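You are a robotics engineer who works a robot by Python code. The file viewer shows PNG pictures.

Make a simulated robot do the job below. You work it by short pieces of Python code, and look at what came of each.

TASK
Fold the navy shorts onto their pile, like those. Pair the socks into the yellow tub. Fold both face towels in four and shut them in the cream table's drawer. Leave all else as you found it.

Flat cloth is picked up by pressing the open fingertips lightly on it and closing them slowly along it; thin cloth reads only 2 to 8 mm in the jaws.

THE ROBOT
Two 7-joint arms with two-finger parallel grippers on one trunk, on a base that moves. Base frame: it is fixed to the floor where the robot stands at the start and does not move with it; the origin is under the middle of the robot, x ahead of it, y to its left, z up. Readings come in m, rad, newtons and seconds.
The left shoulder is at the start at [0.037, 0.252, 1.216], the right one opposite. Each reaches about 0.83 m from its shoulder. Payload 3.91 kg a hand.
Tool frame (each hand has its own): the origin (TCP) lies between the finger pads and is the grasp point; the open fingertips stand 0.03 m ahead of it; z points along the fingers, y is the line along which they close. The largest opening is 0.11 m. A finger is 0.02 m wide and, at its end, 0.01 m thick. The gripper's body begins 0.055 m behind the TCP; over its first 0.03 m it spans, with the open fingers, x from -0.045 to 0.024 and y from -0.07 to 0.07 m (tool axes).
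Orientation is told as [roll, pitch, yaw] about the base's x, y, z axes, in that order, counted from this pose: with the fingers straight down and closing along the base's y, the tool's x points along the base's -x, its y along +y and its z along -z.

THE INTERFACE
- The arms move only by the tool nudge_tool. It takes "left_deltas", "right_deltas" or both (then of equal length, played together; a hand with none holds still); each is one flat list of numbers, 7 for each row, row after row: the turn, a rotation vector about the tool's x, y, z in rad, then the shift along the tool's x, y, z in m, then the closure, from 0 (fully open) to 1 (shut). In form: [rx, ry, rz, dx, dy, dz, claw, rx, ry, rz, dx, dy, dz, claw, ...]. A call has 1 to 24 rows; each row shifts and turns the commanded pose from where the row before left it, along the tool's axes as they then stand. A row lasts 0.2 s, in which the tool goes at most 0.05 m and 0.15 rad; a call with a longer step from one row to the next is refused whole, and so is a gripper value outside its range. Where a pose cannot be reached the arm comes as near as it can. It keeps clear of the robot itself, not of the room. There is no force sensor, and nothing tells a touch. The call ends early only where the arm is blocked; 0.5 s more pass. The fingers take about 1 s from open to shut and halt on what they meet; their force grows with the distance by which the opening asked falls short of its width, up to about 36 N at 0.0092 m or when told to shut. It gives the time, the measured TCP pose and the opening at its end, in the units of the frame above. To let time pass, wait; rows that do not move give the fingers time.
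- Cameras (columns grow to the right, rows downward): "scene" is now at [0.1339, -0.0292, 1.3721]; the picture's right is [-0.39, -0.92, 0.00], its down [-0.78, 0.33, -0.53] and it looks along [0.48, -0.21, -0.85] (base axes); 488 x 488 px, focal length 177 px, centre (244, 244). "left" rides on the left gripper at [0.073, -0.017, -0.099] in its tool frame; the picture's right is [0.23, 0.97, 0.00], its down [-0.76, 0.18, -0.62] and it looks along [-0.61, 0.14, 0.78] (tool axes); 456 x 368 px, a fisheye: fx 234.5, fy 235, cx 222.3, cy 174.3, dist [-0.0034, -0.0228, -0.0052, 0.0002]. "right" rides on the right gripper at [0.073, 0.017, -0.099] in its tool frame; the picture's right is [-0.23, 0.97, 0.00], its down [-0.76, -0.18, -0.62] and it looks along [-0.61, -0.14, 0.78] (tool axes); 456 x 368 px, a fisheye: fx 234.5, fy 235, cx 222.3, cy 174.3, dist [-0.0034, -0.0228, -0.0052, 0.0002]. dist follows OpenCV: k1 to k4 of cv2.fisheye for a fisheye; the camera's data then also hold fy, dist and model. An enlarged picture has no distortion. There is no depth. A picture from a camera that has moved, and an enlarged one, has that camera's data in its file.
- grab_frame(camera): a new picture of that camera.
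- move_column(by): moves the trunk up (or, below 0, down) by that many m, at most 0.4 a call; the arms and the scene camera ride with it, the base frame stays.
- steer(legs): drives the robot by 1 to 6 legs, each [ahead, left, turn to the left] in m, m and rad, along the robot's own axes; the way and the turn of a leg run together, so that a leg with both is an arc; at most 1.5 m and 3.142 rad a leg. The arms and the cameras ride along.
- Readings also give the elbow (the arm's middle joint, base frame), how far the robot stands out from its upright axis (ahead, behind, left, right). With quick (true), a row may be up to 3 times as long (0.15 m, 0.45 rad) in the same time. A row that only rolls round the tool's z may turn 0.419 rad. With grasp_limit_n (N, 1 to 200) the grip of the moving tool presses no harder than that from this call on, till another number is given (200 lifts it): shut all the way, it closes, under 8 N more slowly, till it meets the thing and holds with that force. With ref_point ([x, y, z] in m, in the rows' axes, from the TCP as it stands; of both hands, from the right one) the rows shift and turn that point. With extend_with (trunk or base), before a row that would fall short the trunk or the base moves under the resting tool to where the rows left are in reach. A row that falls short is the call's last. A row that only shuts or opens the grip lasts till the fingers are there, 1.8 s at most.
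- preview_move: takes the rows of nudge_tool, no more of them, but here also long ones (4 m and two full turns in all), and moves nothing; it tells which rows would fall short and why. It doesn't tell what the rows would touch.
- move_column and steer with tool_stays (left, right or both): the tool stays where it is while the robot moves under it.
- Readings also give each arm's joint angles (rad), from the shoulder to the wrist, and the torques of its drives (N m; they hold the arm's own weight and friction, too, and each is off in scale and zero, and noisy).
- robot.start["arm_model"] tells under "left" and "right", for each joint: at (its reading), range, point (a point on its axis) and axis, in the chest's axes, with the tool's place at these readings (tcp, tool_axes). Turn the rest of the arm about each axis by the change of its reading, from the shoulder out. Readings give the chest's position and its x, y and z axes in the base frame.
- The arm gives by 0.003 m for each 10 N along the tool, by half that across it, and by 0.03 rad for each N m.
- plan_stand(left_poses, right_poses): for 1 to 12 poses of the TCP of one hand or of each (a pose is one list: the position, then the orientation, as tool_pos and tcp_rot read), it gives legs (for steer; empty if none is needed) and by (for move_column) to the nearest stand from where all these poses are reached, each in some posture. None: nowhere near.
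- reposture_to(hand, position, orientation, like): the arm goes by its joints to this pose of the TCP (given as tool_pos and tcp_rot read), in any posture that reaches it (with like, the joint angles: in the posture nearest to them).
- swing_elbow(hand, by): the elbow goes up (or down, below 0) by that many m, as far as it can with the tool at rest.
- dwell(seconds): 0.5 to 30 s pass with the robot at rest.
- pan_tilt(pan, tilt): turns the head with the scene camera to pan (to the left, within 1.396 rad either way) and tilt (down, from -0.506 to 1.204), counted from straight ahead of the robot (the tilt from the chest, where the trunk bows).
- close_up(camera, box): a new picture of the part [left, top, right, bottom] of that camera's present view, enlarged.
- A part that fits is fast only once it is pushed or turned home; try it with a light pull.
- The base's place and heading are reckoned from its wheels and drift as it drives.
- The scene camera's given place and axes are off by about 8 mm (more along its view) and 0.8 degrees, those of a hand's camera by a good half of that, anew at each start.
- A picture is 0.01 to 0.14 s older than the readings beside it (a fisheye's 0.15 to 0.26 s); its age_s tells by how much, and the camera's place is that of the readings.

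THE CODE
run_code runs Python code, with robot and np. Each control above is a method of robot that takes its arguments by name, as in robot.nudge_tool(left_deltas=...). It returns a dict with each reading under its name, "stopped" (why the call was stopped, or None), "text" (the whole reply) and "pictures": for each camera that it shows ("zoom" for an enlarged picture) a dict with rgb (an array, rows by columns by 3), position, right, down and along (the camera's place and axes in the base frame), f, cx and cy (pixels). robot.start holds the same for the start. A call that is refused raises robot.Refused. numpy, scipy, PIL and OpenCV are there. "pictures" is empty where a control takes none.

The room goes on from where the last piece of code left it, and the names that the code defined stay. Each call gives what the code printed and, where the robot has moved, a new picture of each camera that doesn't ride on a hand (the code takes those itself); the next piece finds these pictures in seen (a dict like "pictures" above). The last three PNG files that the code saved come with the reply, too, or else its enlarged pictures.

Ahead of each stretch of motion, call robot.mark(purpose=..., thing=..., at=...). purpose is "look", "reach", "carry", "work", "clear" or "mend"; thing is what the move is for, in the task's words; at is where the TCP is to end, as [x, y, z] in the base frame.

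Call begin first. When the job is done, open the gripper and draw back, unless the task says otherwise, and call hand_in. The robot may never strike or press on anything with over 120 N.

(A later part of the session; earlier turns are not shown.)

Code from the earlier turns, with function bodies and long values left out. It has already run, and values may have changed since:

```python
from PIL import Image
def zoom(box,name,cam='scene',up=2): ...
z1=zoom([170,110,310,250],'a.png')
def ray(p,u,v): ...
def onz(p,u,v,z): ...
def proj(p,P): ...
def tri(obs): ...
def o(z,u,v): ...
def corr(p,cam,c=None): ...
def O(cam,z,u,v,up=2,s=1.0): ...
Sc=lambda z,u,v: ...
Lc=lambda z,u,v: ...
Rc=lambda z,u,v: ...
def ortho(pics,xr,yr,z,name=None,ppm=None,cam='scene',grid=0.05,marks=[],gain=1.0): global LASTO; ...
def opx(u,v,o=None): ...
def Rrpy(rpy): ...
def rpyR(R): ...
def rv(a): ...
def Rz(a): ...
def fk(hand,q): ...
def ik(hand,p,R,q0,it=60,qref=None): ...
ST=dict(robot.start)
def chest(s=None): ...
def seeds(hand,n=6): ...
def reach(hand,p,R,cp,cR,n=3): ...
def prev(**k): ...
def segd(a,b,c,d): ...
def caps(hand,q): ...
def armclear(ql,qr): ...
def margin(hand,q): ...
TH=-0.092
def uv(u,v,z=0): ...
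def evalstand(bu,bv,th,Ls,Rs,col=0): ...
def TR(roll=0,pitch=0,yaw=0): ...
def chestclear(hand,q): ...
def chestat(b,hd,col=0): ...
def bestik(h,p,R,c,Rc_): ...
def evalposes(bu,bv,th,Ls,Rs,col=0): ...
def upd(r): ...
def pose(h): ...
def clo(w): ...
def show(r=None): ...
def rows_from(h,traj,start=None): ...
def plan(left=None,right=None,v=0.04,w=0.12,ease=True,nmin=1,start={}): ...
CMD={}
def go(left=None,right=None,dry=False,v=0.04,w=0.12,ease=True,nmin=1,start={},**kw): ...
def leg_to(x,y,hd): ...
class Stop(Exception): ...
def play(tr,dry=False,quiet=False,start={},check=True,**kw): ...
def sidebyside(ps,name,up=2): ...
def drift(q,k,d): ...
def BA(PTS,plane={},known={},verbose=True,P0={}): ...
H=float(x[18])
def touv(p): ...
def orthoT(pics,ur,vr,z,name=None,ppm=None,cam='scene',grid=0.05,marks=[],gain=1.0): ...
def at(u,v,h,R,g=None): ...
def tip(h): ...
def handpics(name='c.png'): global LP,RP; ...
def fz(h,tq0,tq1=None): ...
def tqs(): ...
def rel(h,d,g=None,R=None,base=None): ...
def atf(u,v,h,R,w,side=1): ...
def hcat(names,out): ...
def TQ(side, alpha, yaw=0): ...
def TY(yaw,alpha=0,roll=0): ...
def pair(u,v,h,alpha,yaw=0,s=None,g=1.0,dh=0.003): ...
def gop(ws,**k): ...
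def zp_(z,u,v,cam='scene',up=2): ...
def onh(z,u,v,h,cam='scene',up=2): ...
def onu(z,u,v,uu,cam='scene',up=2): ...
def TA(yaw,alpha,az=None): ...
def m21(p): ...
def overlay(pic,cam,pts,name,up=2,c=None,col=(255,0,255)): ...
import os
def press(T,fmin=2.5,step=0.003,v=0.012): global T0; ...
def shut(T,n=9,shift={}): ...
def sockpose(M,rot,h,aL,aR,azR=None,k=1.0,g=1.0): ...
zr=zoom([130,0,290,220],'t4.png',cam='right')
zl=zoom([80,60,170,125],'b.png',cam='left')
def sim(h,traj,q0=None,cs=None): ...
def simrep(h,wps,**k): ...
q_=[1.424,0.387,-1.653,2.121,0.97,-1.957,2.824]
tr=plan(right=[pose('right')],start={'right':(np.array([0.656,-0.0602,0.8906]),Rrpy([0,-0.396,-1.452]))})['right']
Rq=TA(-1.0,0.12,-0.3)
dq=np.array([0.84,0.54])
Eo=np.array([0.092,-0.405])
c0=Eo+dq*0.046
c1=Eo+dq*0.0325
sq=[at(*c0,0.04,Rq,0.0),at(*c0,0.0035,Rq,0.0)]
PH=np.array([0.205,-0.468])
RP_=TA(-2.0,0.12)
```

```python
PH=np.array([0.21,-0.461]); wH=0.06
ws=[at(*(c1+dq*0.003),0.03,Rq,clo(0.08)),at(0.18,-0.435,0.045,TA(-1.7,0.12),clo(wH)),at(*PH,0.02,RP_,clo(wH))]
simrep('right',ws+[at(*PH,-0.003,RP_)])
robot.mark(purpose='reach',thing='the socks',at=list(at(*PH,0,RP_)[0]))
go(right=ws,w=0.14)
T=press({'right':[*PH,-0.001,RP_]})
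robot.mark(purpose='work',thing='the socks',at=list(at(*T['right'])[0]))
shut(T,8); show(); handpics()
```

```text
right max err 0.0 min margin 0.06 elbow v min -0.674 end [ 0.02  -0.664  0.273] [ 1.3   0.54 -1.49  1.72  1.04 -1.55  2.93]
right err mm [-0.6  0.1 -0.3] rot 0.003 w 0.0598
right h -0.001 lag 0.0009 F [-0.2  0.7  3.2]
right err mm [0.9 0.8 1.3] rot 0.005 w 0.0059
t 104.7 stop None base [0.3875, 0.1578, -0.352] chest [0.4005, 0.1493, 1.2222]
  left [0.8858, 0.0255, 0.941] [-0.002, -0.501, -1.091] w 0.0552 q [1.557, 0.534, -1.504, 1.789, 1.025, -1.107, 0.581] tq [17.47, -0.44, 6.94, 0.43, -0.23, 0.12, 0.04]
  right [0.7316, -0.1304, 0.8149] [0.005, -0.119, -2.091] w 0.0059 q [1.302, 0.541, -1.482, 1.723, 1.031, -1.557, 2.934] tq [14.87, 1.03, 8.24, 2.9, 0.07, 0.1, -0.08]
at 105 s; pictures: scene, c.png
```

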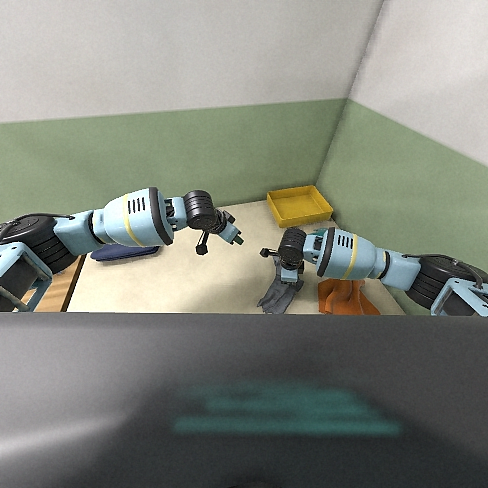

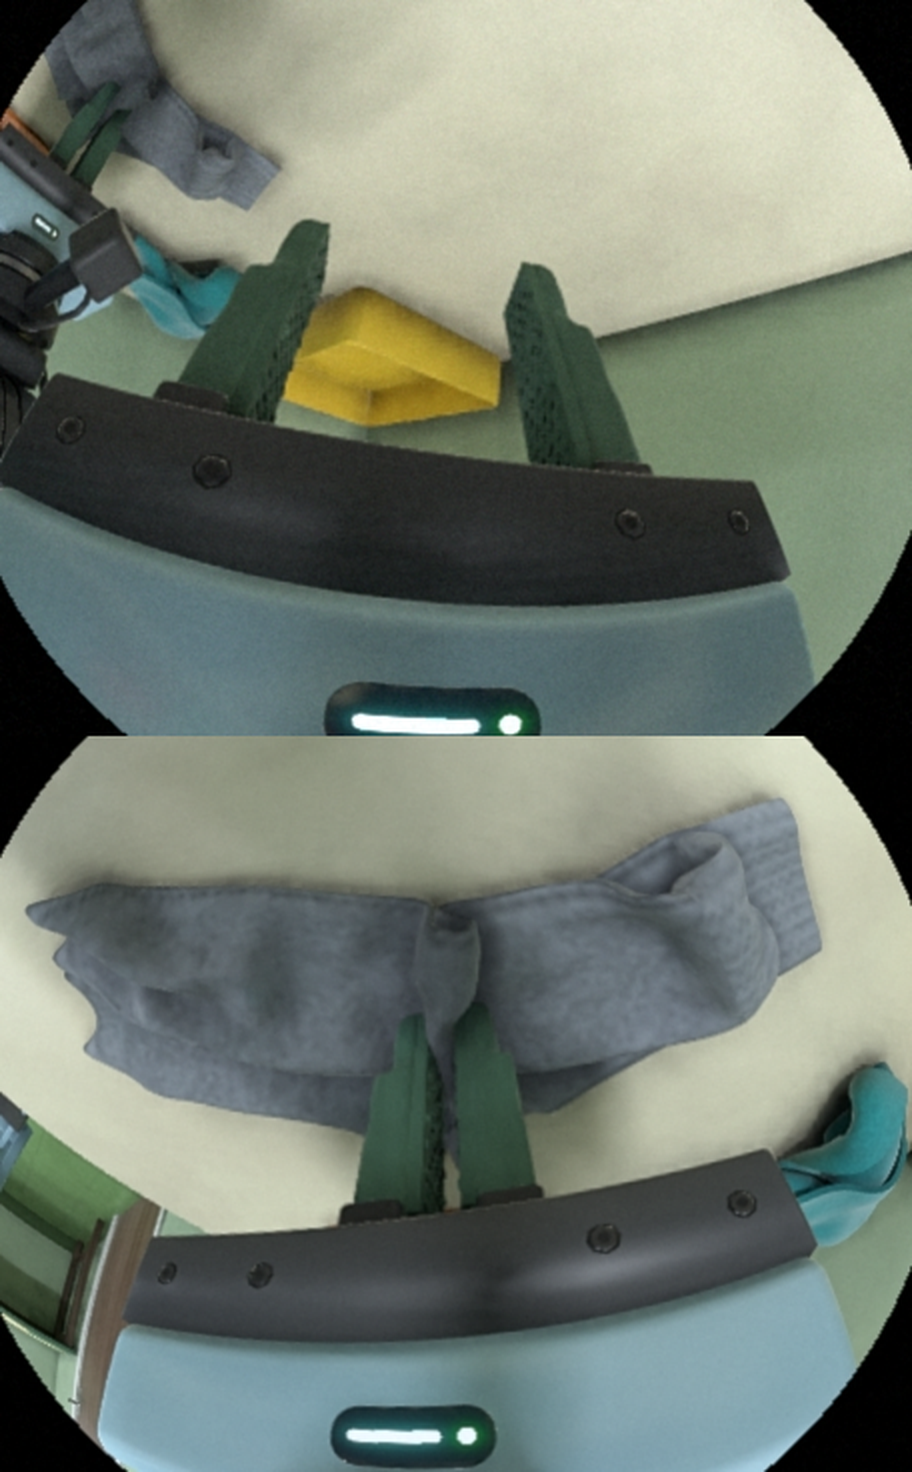

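```python
lift=[at(0.212,-0.458,0.07,TA(-1.85,0.2)),at(0.23,-0.45,0.15,TA(-1.3,0.4,-0.9)),at(0.36,-0.47,0.235,TA(-0.35,0.65))]
o_=simrep('right',lift)
def TT(yaw,alpha,roll): return TA(yaw,alpha)@rv([-roll,0,0])
for bu,bv,th in((-0.145,-0.22,0.03),(-0.145,-0.25,0.0),(-0.145,-0.2,0.08)):
    cs=chestat(uv(bu,bv),TH+th); c0_,R0_=chest(); p,R=lift[-1][:2]
    st=(cs[0]+cs[1]@(R0_.T@(p-c0_)),cs[1]@R0_.T@R); print('start',touv(st[0]).round(3))
    wps=[at(0.54,-0.68,0.235,TT(-0.15,0.7,-0.1)),at(0.562,-0.725,0.2,TT(-0.15,0.7,-0.1)),at(0.565,-0.72,0.15,TT(-0.15,0.7,-0.15)),at(0.565,-0.66,0.085,TT(-0.1,0.7,-0.2)),at(0.565,-0.595,0.035,TT(-0.1,0.68,-0.2))]
    tr=plan(right=wps,start={'right':st})['right']; oo=sim('right',tr,o_[-1][0],cs); E=np.array([a[2] for a in oo])
    print(bu,bv,th,'err',round(max(a[1] for a in oo),4),'margin',round(min(margin('right',a[0]) for a in oo),2),'elbow v',E[:,1].round(2))
print(TT(0,0,-0.2)[:,2])
```

```text
right max err 0.0 min margin 0.08 elbow v min -0.678 end [ 0.061 -0.678  0.431] [ 1.87  0.55 -1.64  1.88  0.9  -1.43  1.49]
start [ 0.413 -0.324]
-0.145 -0.22 0.03 err 0.0 margin 0.6 elbow v [-0.63 -0.66 -0.68 -0.7  -0.71 -0.72 -0.73 -0.73 -0.73 -0.73 -0.72 -0.72
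 -0.7  -0.69 -0.68 -0.66 -0.65 -0.64]
start [ 0.41  -0.371]
-0.145 -0.25 0.0 err 0.0 margin 0.61 elbow v [-0.67 -0.69 -0.71 -0.73 -0.74 -0.74 -0.75 -0.75 -0.75 -0.74 -0.74 -0.72
 -0.71 -0.69 -0.68 -0.66 -0.65]
start [ 0.418 -0.276]
-0.145 -0.2 0.08 err 0.0 margin 0.58 elbow v [-0.59 -0.62 -0.65 -0.67 -0.69 -0.7  -0.71 -0.72 -0.72 -0.72 -0.72 -0.71
 -0.7  -0.69 -0.68 -0.67 -0.66 -0.64 -0.63]
[-0.01825181 -0.19782916 -0.98006658]
at 105 s; pictures: none, as the robot has not moved
```

```python
Lw=[at(0.35,-0.24,0.14,TA(-0.85,0.5)),at(0.33,-0.15,0.15,TA(-0.6,0.5)),at(0.30,-0.07,0.15,TA(-0.4,0.5))]
robot.mark(purpose='carry',thing='the socks',at=list(lift[-1][0]))
go(Lw,lift,w=0.13,start={'right':CMD['right']})
r=upd(robot.swing_elbow(hand='right',by=-0.12)); print(r['stopped'],touv(ST['right_elbow']),ST['right_elbow'])
b=uv(-.145,-0.21)
r=upd(robot.steer(legs=[leg_to(b[0],b[1],TH+.06)])); show(); print(touv(ST['robot x, y, heading']),tip('left'),tip('right'),touv(ST['right_elbow']))
handpics(); z10=zoom([220,160,440,330],'a.png')
```

```text
left err mm [-0.4 -0.4 -0.1] rot 0.004 w 0.0552
right err mm [-0.   0.9 -0.3] rot 0.006 w 0.0059
None [ 0.05415622 -0.65382139] [0.556, -0.312, 1.0989]
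t 112.5 stop None base [0.3923, 0.1428, -0.032] chest [0.413, 0.1455, 1.2219]
  left [0.7992, 0.3821, 0.9609] [0.0, -0.504, -0.176] w 0.0552 q [1.449, 1.164, -1.463, 2.424, 0.785, -1.307, 1.196] tq [10.76, 2.47, 5.16, 0.79, -0.39, -0.03, 0.1]
  right [0.9432, 0.0068, 1.0433] [0.0, -0.649, -0.124] w 0.0059 q [1.436, 0.473, -1.107, 1.88, 0.627, -1.717, 1.19] tq [17.04, 0.94, 9.5, 3.1, -0.62, 0.36, -0.13]
[-0.15063409 -0.21598391] [0.24699744 0.05847054 0.14980177] [ 0.42855292 -0.30137755  0.23457084] [ 0.19527396 -0.57241259]
at 114 s; pictures: scene, c.png, a.png
```

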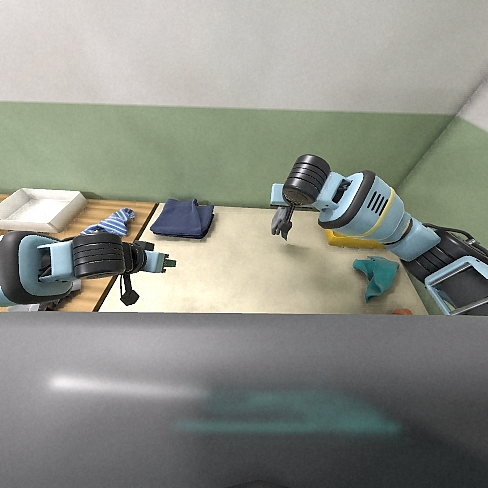

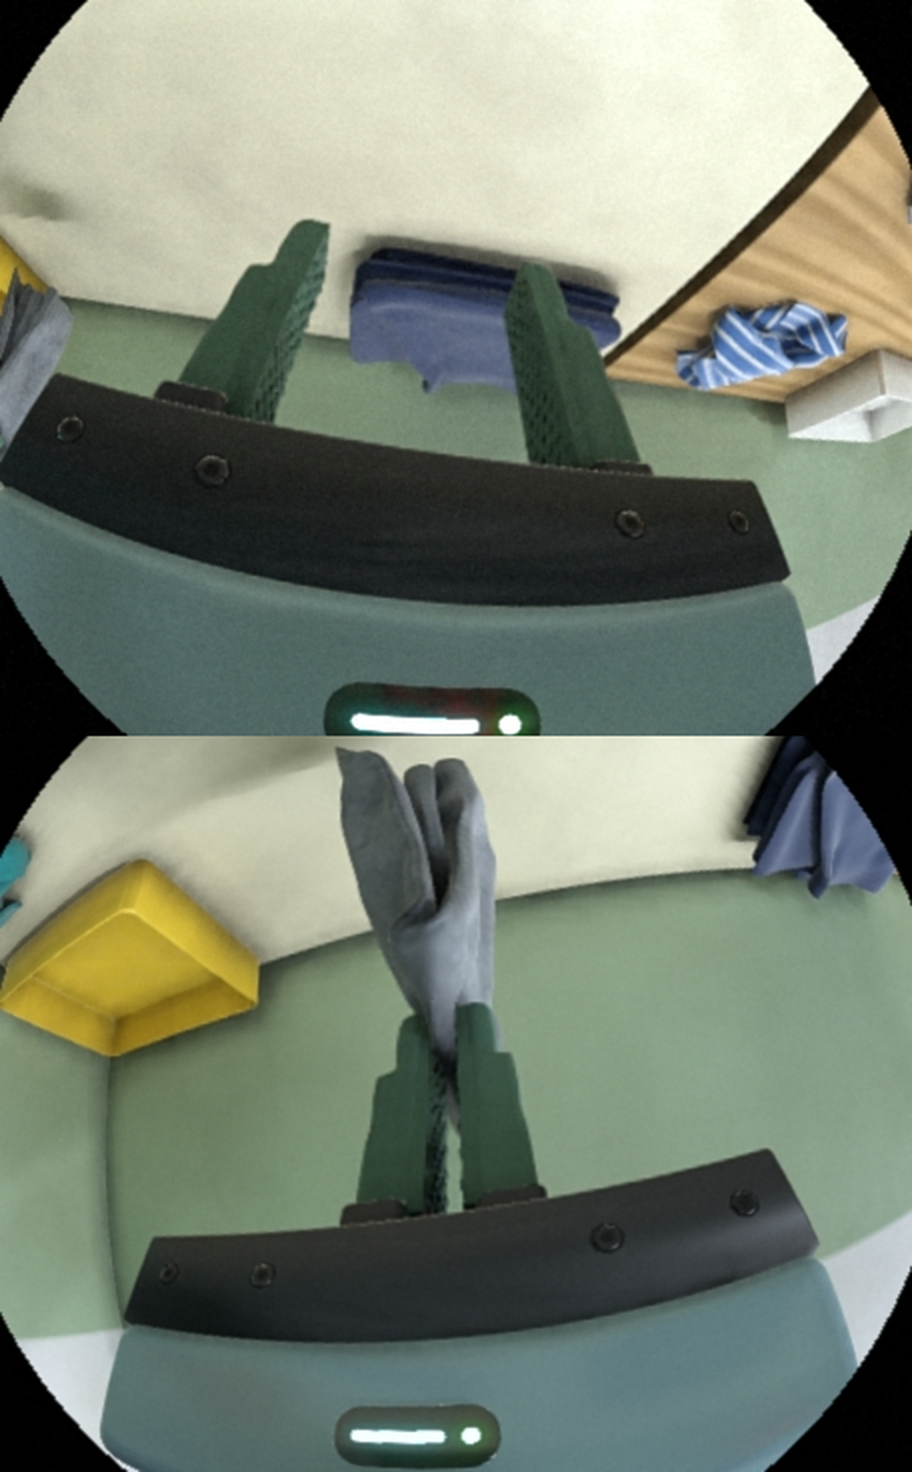

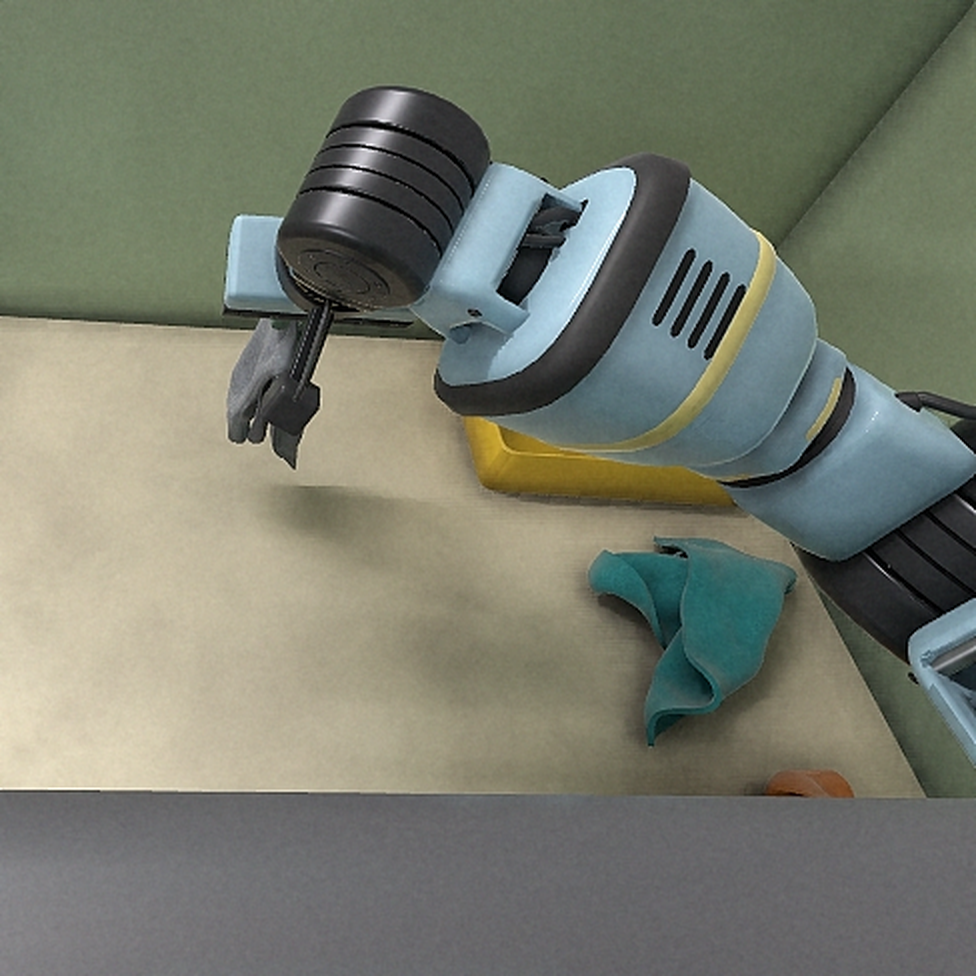

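```python
def T3(*obs):
    X,e=tri(list(obs)); return np.append(touv(X),X[2]-H).round(3),np.round(e,4)
print('toe',T3(zp_(z10,295,468),zp_(RP,338,748-736,'right')))
print('cuff',T3(zp_(z10,236,442),zp_(RP,452,760-736,'right')))
print('tub base FL',onh(z10,486,488,0),onh(RP,141,860-736,0,'right'),'rim FL',T3(zp_(z10,502,452),zp_(RP,135,910-736,'right')))
for n,(u,v) in dict(BL=(257,1002),BR=(110,1056),FR=(1,1002)).items(): print(n,onh(RP,u,v-736,0.06,'right'))
zp2=zoom([140,180,230,260],'a.png')
orthoT([zp2],(0.38,0.76),(-0.1,0.34),H+0.04,'b.png',ppm=1800,gain=1.3);
```

```text
toe (array([ 0.4  , -0.327,  0.107]), array([0.0013, 0.0013]))
cuff (array([ 0.425, -0.28 ,  0.107]), array([0.0002, 0.0002]))
tub base FL [ 0.4765 -0.5399  0.    ] [ 0.4779 -0.5444  0.    ] rim FL (array([ 0.477, -0.533,  0.058]), array([0.0027, 0.0027]))
BL [ 0.674  -0.5391  0.06  ]
BR [ 0.6782 -0.803   0.06  ]
FR [ 0.4714 -0.7825  0.06  ]
at 114 s; pictures: a.png, b.png
```

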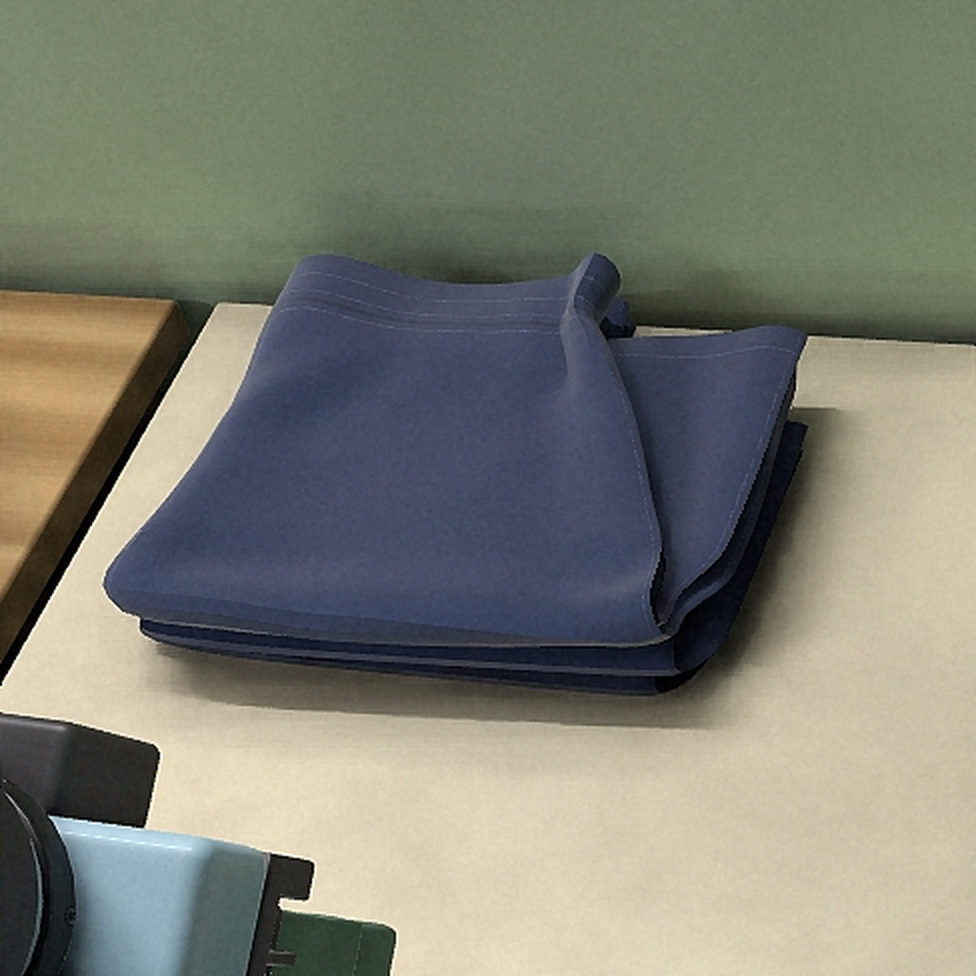

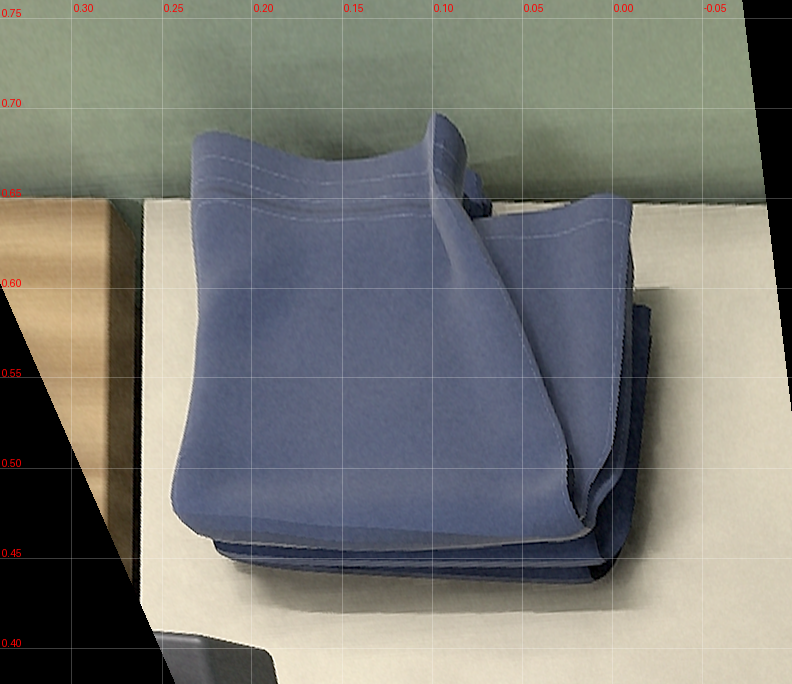

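```python
wps=[at(0.53,-0.58,0.225,TT(-0.2,0.7,-0.1)),at(0.567,-0.71,0.205,TT(-0.2,0.72,-0.1)),at(0.57,-0.725,0.15,TT(-0.2,0.72,-0.12)),at(0.57,-0.70,0.11,TT(-0.18,0.72,-0.17)),at(0.57,-0.655,0.065,TT(-0.15,0.72,-0.22)),at(0.57,-0.612,0.033,TT(-0.12,0.7,-0.25))]
o_=simrep('right',wps)
def lowpts(p,R,w=0.03):
    P_=[p+R@np.array([x_,y_,z_]) for x_ in(-.045,.024) for y_ in(-.07,0,.07) for z_ in(-.055,-.085)]+[p+R@np.array([.09,y_,-.09]) for y_ in(-.03,.03)]
    return np.array([np.append(touv(a),a[2]-H) for a in P_]).round(3)
print(lowpts(*wps[-1][:2])); print(lowpts(*wps[2][:2])[:,1].min())
go(right=wps,dry=True)
```

```text
right max err 0.0 min margin 0.31 elbow v min -0.698 end [ 0.152 -0.62   0.274] [ 1.24  0.62 -1.1   0.99  0.43 -0.94  0.86]
[[ 0.535 -0.655  0.138]
 [ 0.517 -0.645  0.16 ]
 [ 0.554 -0.589  0.125]
 [ 0.536 -0.579  0.147]
 [ 0.573 -0.523  0.112]
 [ 0.556 -0.513  0.134]
 [ 0.482 -0.649  0.094]
 [ 0.465 -0.639  0.116]
 [ 0.502 -0.583  0.081]
 [ 0.484 -0.573  0.103]
 [ 0.521 -0.517  0.067]
 [ 0.503 -0.507  0.09 ]
 [ 0.423 -0.594  0.07 ]
 [ 0.439 -0.537  0.058]]
-0.778
18 rows: every row is in reach
at 114 s; pictures: scene
```

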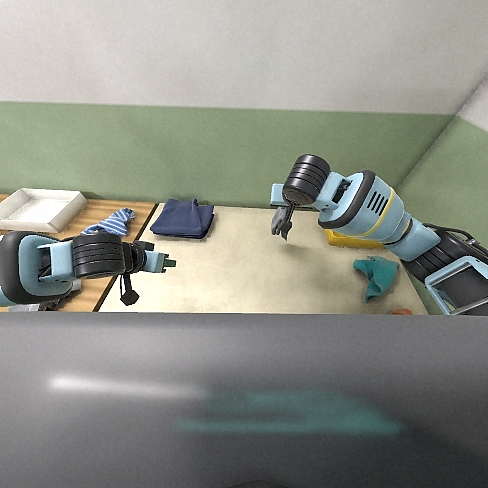

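```python
wps[-1]=at(0.57,-0.612,0.036,TT(-0.12,0.7,-0.22))
robot.mark(purpose='carry',thing='the socks',at=list(wps[-1][0]))
go(right=wps,v=0.03); show(); handpics()
```

```text
right err mm [-0.1 -0.4  0.8] rot 0.007 w 0.0059
t 119.3 stop None base [0.3924, 0.1428, -0.032] chest [0.413, 0.1457, 1.2218]
  left [0.799, 0.3826, 0.9609] [0.0, -0.504, -0.176] w 0.0552 q [1.449, 1.164, -1.463, 2.424, 0.785, -1.307, 1.196] tq [10.66, 2.02, 5.46, 0.67, -0.42, 0.0, 0.07]
  right [1.0563, -0.3078, 0.844] [-0.211, -0.702, -0.218] w 0.0059 q [1.227, 0.639, -1.068, 1.012, 0.463, -0.925, 0.824] tq [18.71, 7.74, 7.7, 3.61, -0.51, 0.33, -0.09]
at 119 s; pictures: scene, c.png
```

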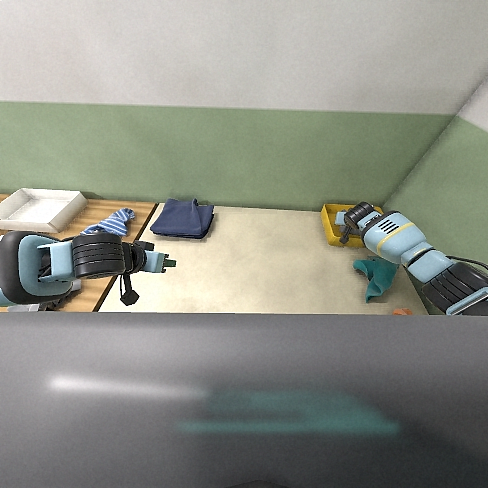

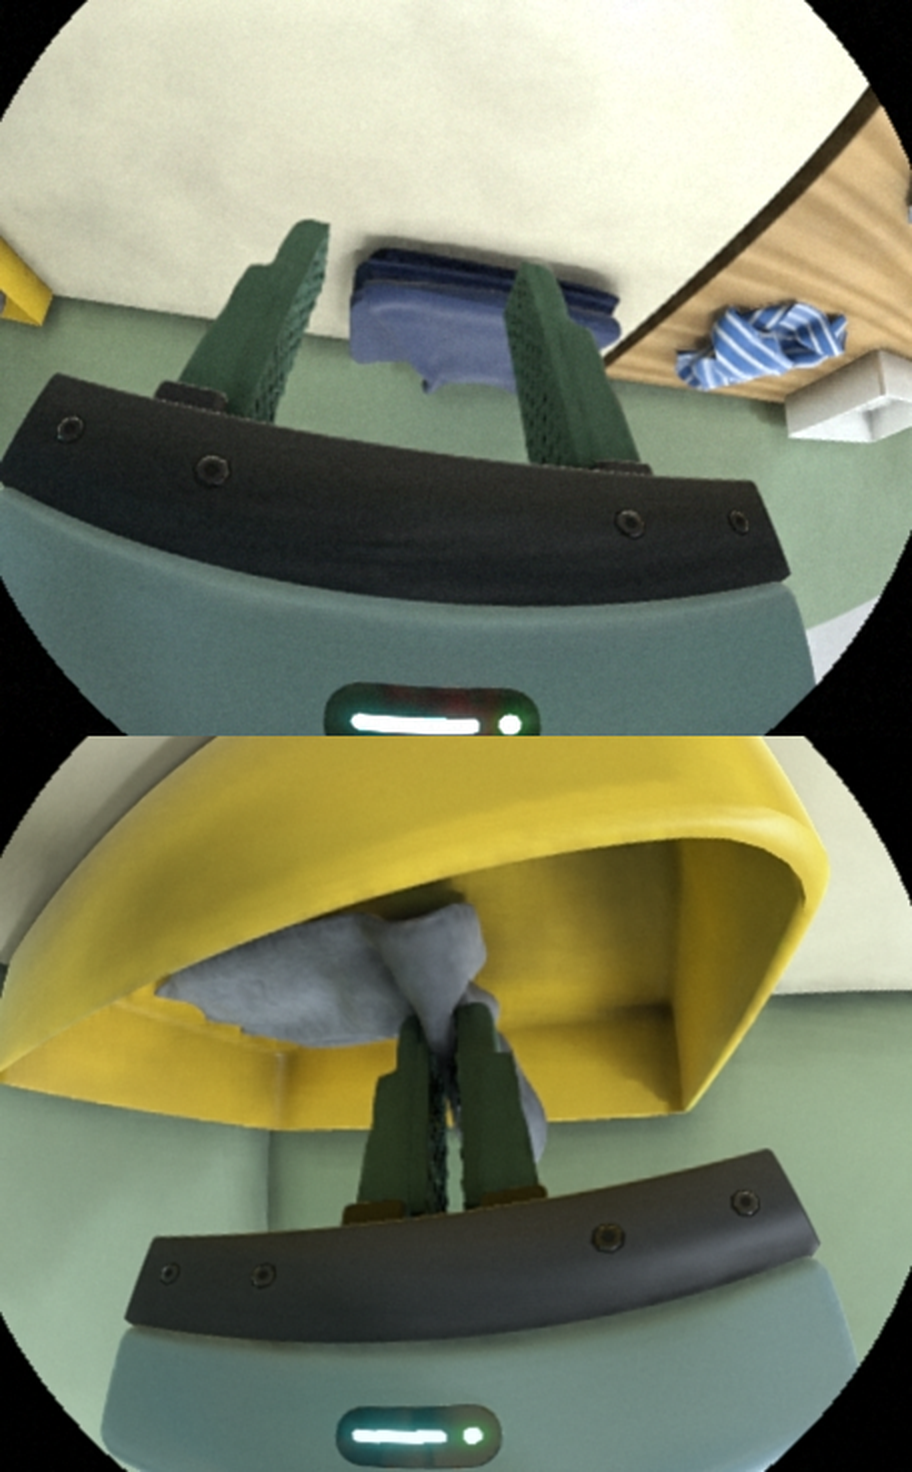

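```python
w1_=at(0.57,-0.594,0.04,TT(-0.12,0.7,-0.22),clo(0.045))
robot.mark(purpose='clear',thing='the socks',at=list(at(0.40,-0.5,0.16,TA(-0.3,0.5))[0]))
go(right=[w1_],nmin=3,ease=False)
wps=[at(0.555,-0.585,0.09,TT(-0.12,0.7,-0.2)),at(0.48,-0.53,0.15,TT(-0.3,0.6,-0.1)),at(0.38,-0.44,0.15,TA(-0.5,0.5))]
simrep('right',wps); go(right=wps); show(); handpics(); z10=zoom([300,180,440,320],'a.png')
```

```text
right err mm [ 1.1  0.7 -0.6] rot 0.004 w 0.045
right max err 0.0 min margin 0.17 elbow v min -0.666 end [ 0.131 -0.645  0.269] [ 1.16  0.7  -0.97  1.98  0.6  -1.84  1.47]
right err mm [-1.1 -0.  -0.2] rot 0.004 w 0.045
t 122.7 stop None base [0.3924, 0.1428, -0.032] chest [0.413, 0.1458, 1.2218]
  left [0.7991, 0.3824, 0.9607] [0.0, -0.504, -0.176] w 0.0552 q [1.449, 1.164, -1.463, 2.424, 0.785, -1.307, 1.196] tq [10.81, 1.86, 5.43, 0.67, -0.43, 0.01, 0.11]
  right [0.8871, -0.121, 0.961] [-0.002, -0.504, -0.59] w 0.045 q [1.169, 0.707, -0.977, 1.99, 0.602, -1.836, 1.473] tq [14.47, 5.18, 9.17, 3.84, -0.48, 0.12, 0.02]
at 123 s; pictures: scene, c.png, a.png
```

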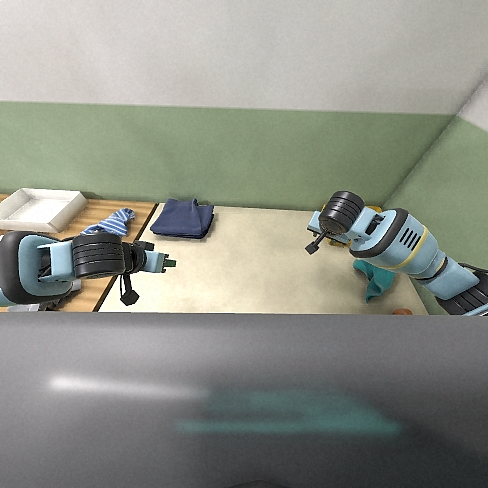

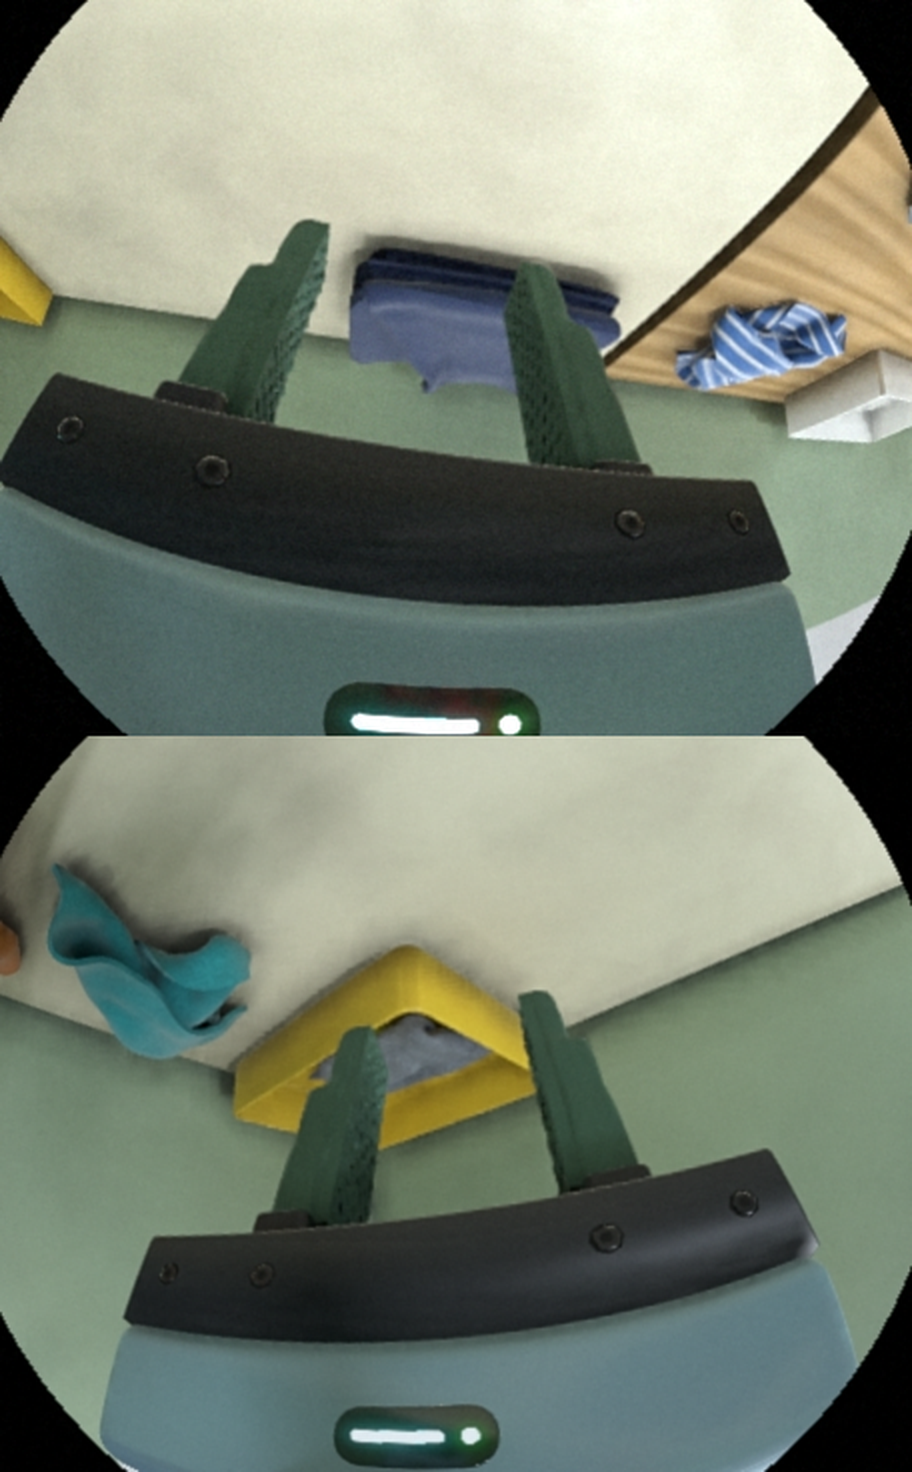

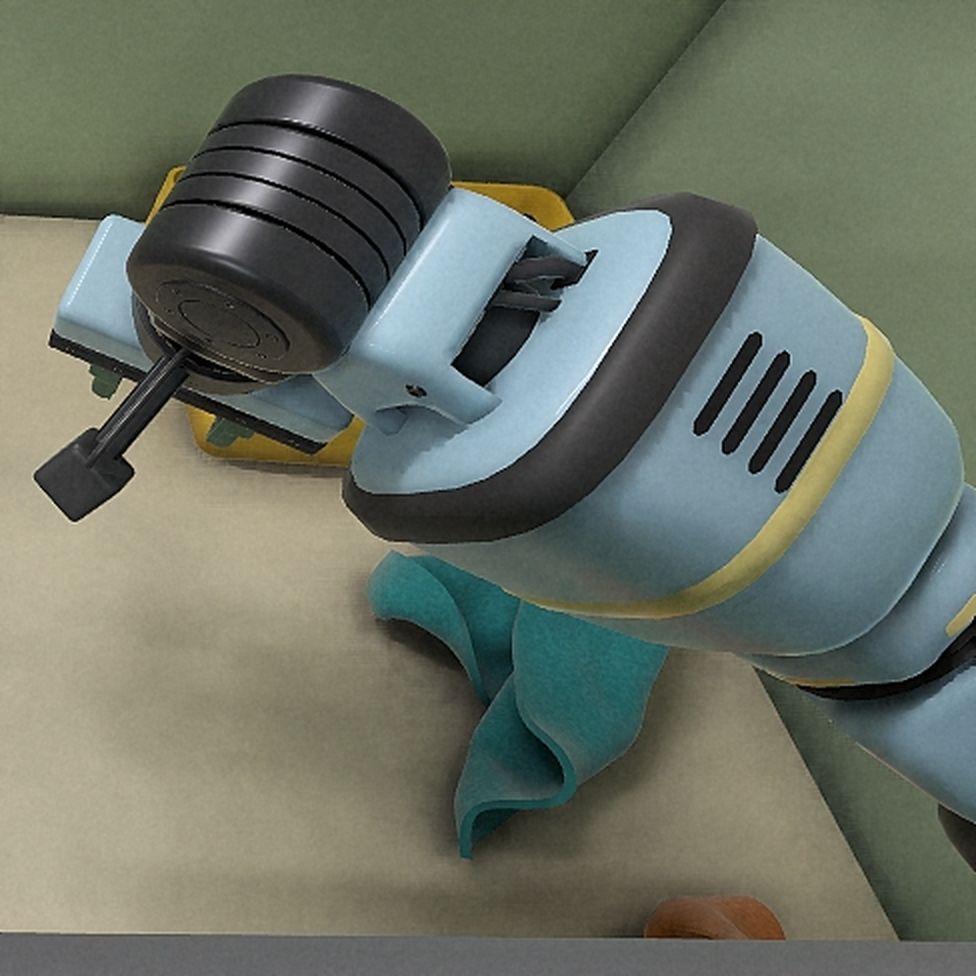

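```python
ta=zoom([345,250,405,310],'a.png')
tb=zoom([15,55,135,170],'b.png',cam='right')
Image.fromarray(z1['rgb']).crop((210,160,355,290)).resize((1015,910),Image.LANCZOS).save('c.png')
```

```text
at 123 s; pictures: a.png, b.png, c.png
```

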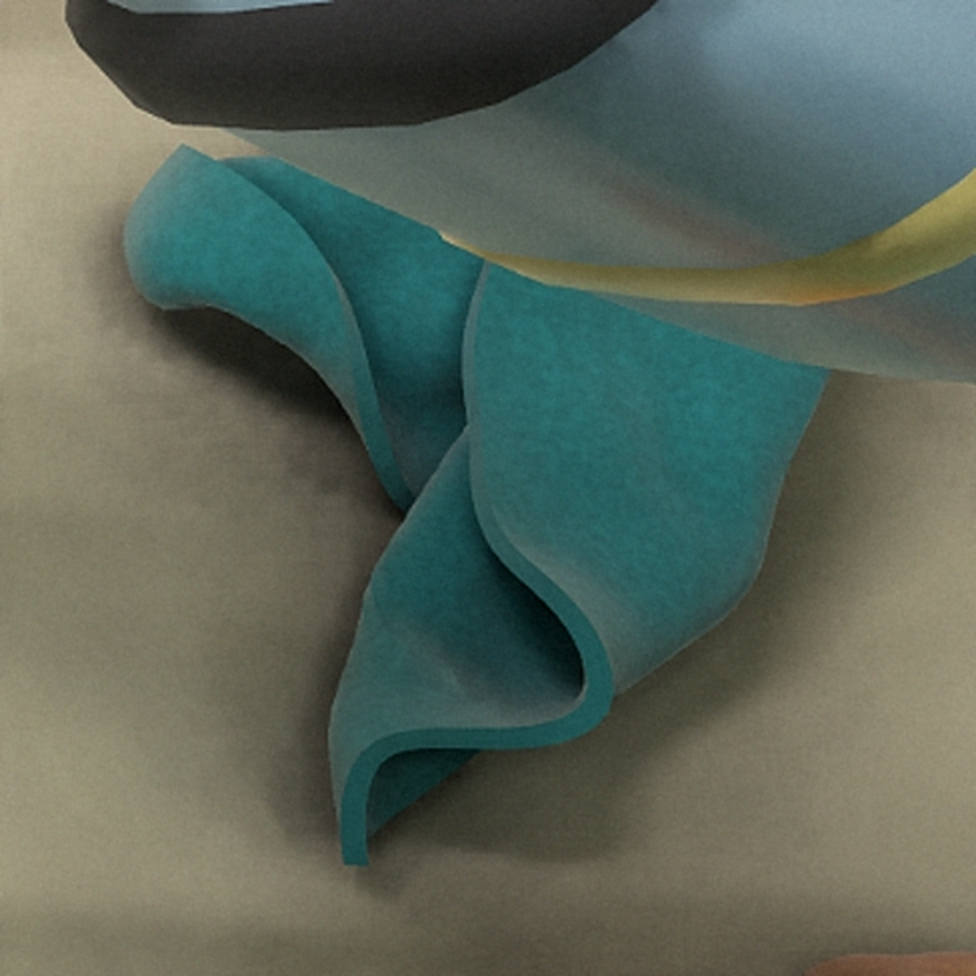

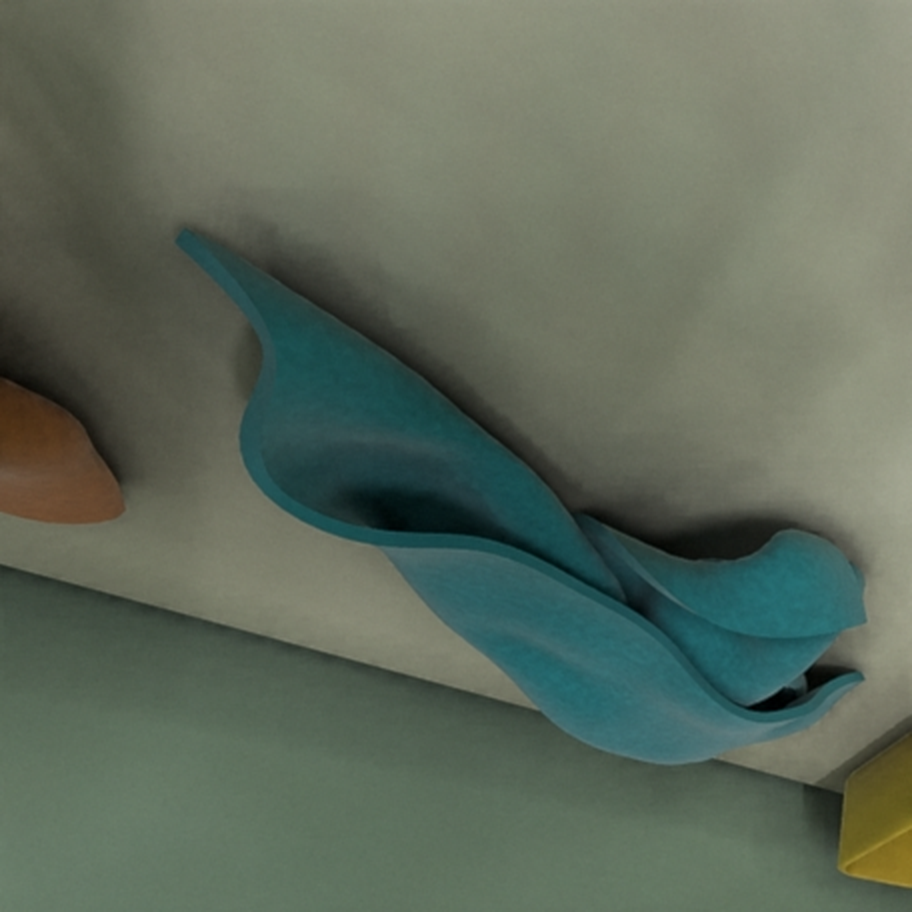

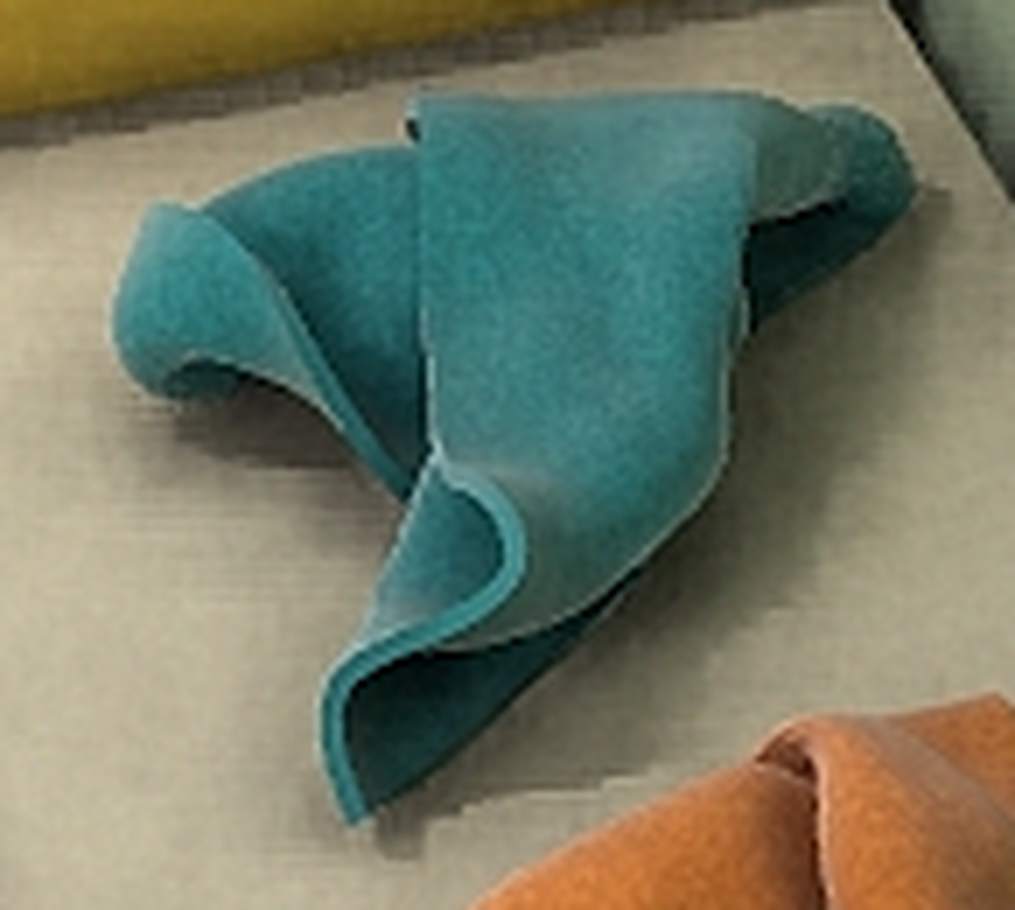

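```python
def c1_(u,v): return (corr(z1,'scene'),210+(u+.5)/7-.5,160+(v+.5)/7-.5)
print('A',T3(zp_(ta,355,863),zp_(tb,180,236,'right')))
print('B',T3(c1_(415,100),zp_(tb,862,677,'right')),T3(zp_(z10,0,0),zp_(tb,862,677,'right'))[1])
def curve3(p1,pts1,p2,pts2,c1='scene',c2='right'):
    pts2=np.array(pts2,float); s=np.r_[0,np.cumsum(np.linalg.norm(np.diff(pts2,axis=0),axis=1))]; ss=np.linspace(0,s[-1],300)
    Q=np.c_[np.interp(ss,s,pts2[:,0]),np.interp(ss,s,pts2[:,1])]; out=[]
    for a in pts1:
        rs=[T3(zp_(p1,*a,c1),zp_(p2,*b,c2)) for b in Q]; e=np.array([r_[1][0] for r_ in rs])
        idx=[i for i in range(len(e)) if e[i]<=e[max(0,i-8):i+9].min() and e[i]<0.004]
        print(a,[(rs[i][0].tolist(),Q[i].round().tolist()) for i in idx[::max(1,len(idx)//3)]])
curve3(ta,[(355,780),(400,738),(500,735),(598,690),(560,600),(490,520),(470,400),(483,270)],tb,[(180,236),(255,320),(268,370),(248,440),(275,490),(370,538),(470,545),(560,578),(650,632),(720,700),(770,717),(820,700),(862,677)])
print('bottom edge',onh(ta,480,750,0.002),onh(ta,615,690,0.002))
```

```text
A (array([ 0.222, -0.603,  0.012]), array([0.0016, 0.0016]))
B (array([ 0.42 , -0.671,  0.018]), array([0.0076, 0.0076])) [0.0677 0.0677]
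(355, 780) [([0.236, -0.602, 0.024], [256.0, 322.0])]
(400, 738) [([0.24, -0.606, 0.036], [265.0, 381.0])]
(500, 735) [([0.24, -0.623, 0.042], [248.0, 439.0])]
(598, 690) [([0.253, -0.651, 0.037], [323.0, 514.0])]
(560, 600) [([0.279, -0.659, 0.026], [450.0, 544.0])]
(490, 520) [([0.293, -0.646, 0.034], [514.0, 561.0])]
(470, 400) [([0.322, -0.651, 0.035], [617.0, 612.0])]
(483, 270) [([0.35, -0.658, 0.045], [695.0, 676.0])]
bottom edge [ 0.2539 -0.6471  0.002 ] [ 0.2701 -0.6821  0.002 ]
at 123 s; pictures: none, as the robot has not moved
```

```python
b=uv(-.34,-0.23); robot.mark(purpose='reach',thing='the teal face towel',at=list(uv(0.16,-0.5,0.96)))
r=upd(robot.steer(legs=[leg_to(b[0],b[1],TH-.03)])); show(); print(touv(ST['robot x, y, heading']),tip('left'),tip('right'),touv(ST['right_elbow']))
handpics(); z11=zoom([270,170,430,330],'a.png')
orthoT([z11],(-0.02,0.72),(-0.86,-0.36),H+0.004,'b.png',ppm=1400);
```

```text
t 124.8 stop None base [0.2078, 0.1478, -0.125] chest [0.2257, 0.1482, 1.2219]
  left [0.6317, 0.3485, 0.9607] [0.0, -0.504, -0.269] w 0.0552 q [1.449, 1.164, -1.463, 2.424, 0.785, -1.307, 1.196] tq [10.98, 2.08, 5.55, 0.58, -0.38, -0.03, 0.08]
  right [0.6733, -0.1615, 0.9607] [0.0, -0.503, -0.682] w 0.045 q [1.168, 0.707, -0.976, 1.988, 0.604, -1.833, 1.471] tq [15.11, 4.71, 9.16, 3.67, -0.55, 0.1, -0.05]
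[-0.33481319 -0.22795512] [0.08311737 0.00828892 0.14960177] [ 0.16915048 -0.50122739  0.14958729] [-0.09773177 -0.68380217]
at 125 s; pictures: scene, c.png, a.png, b.png
```

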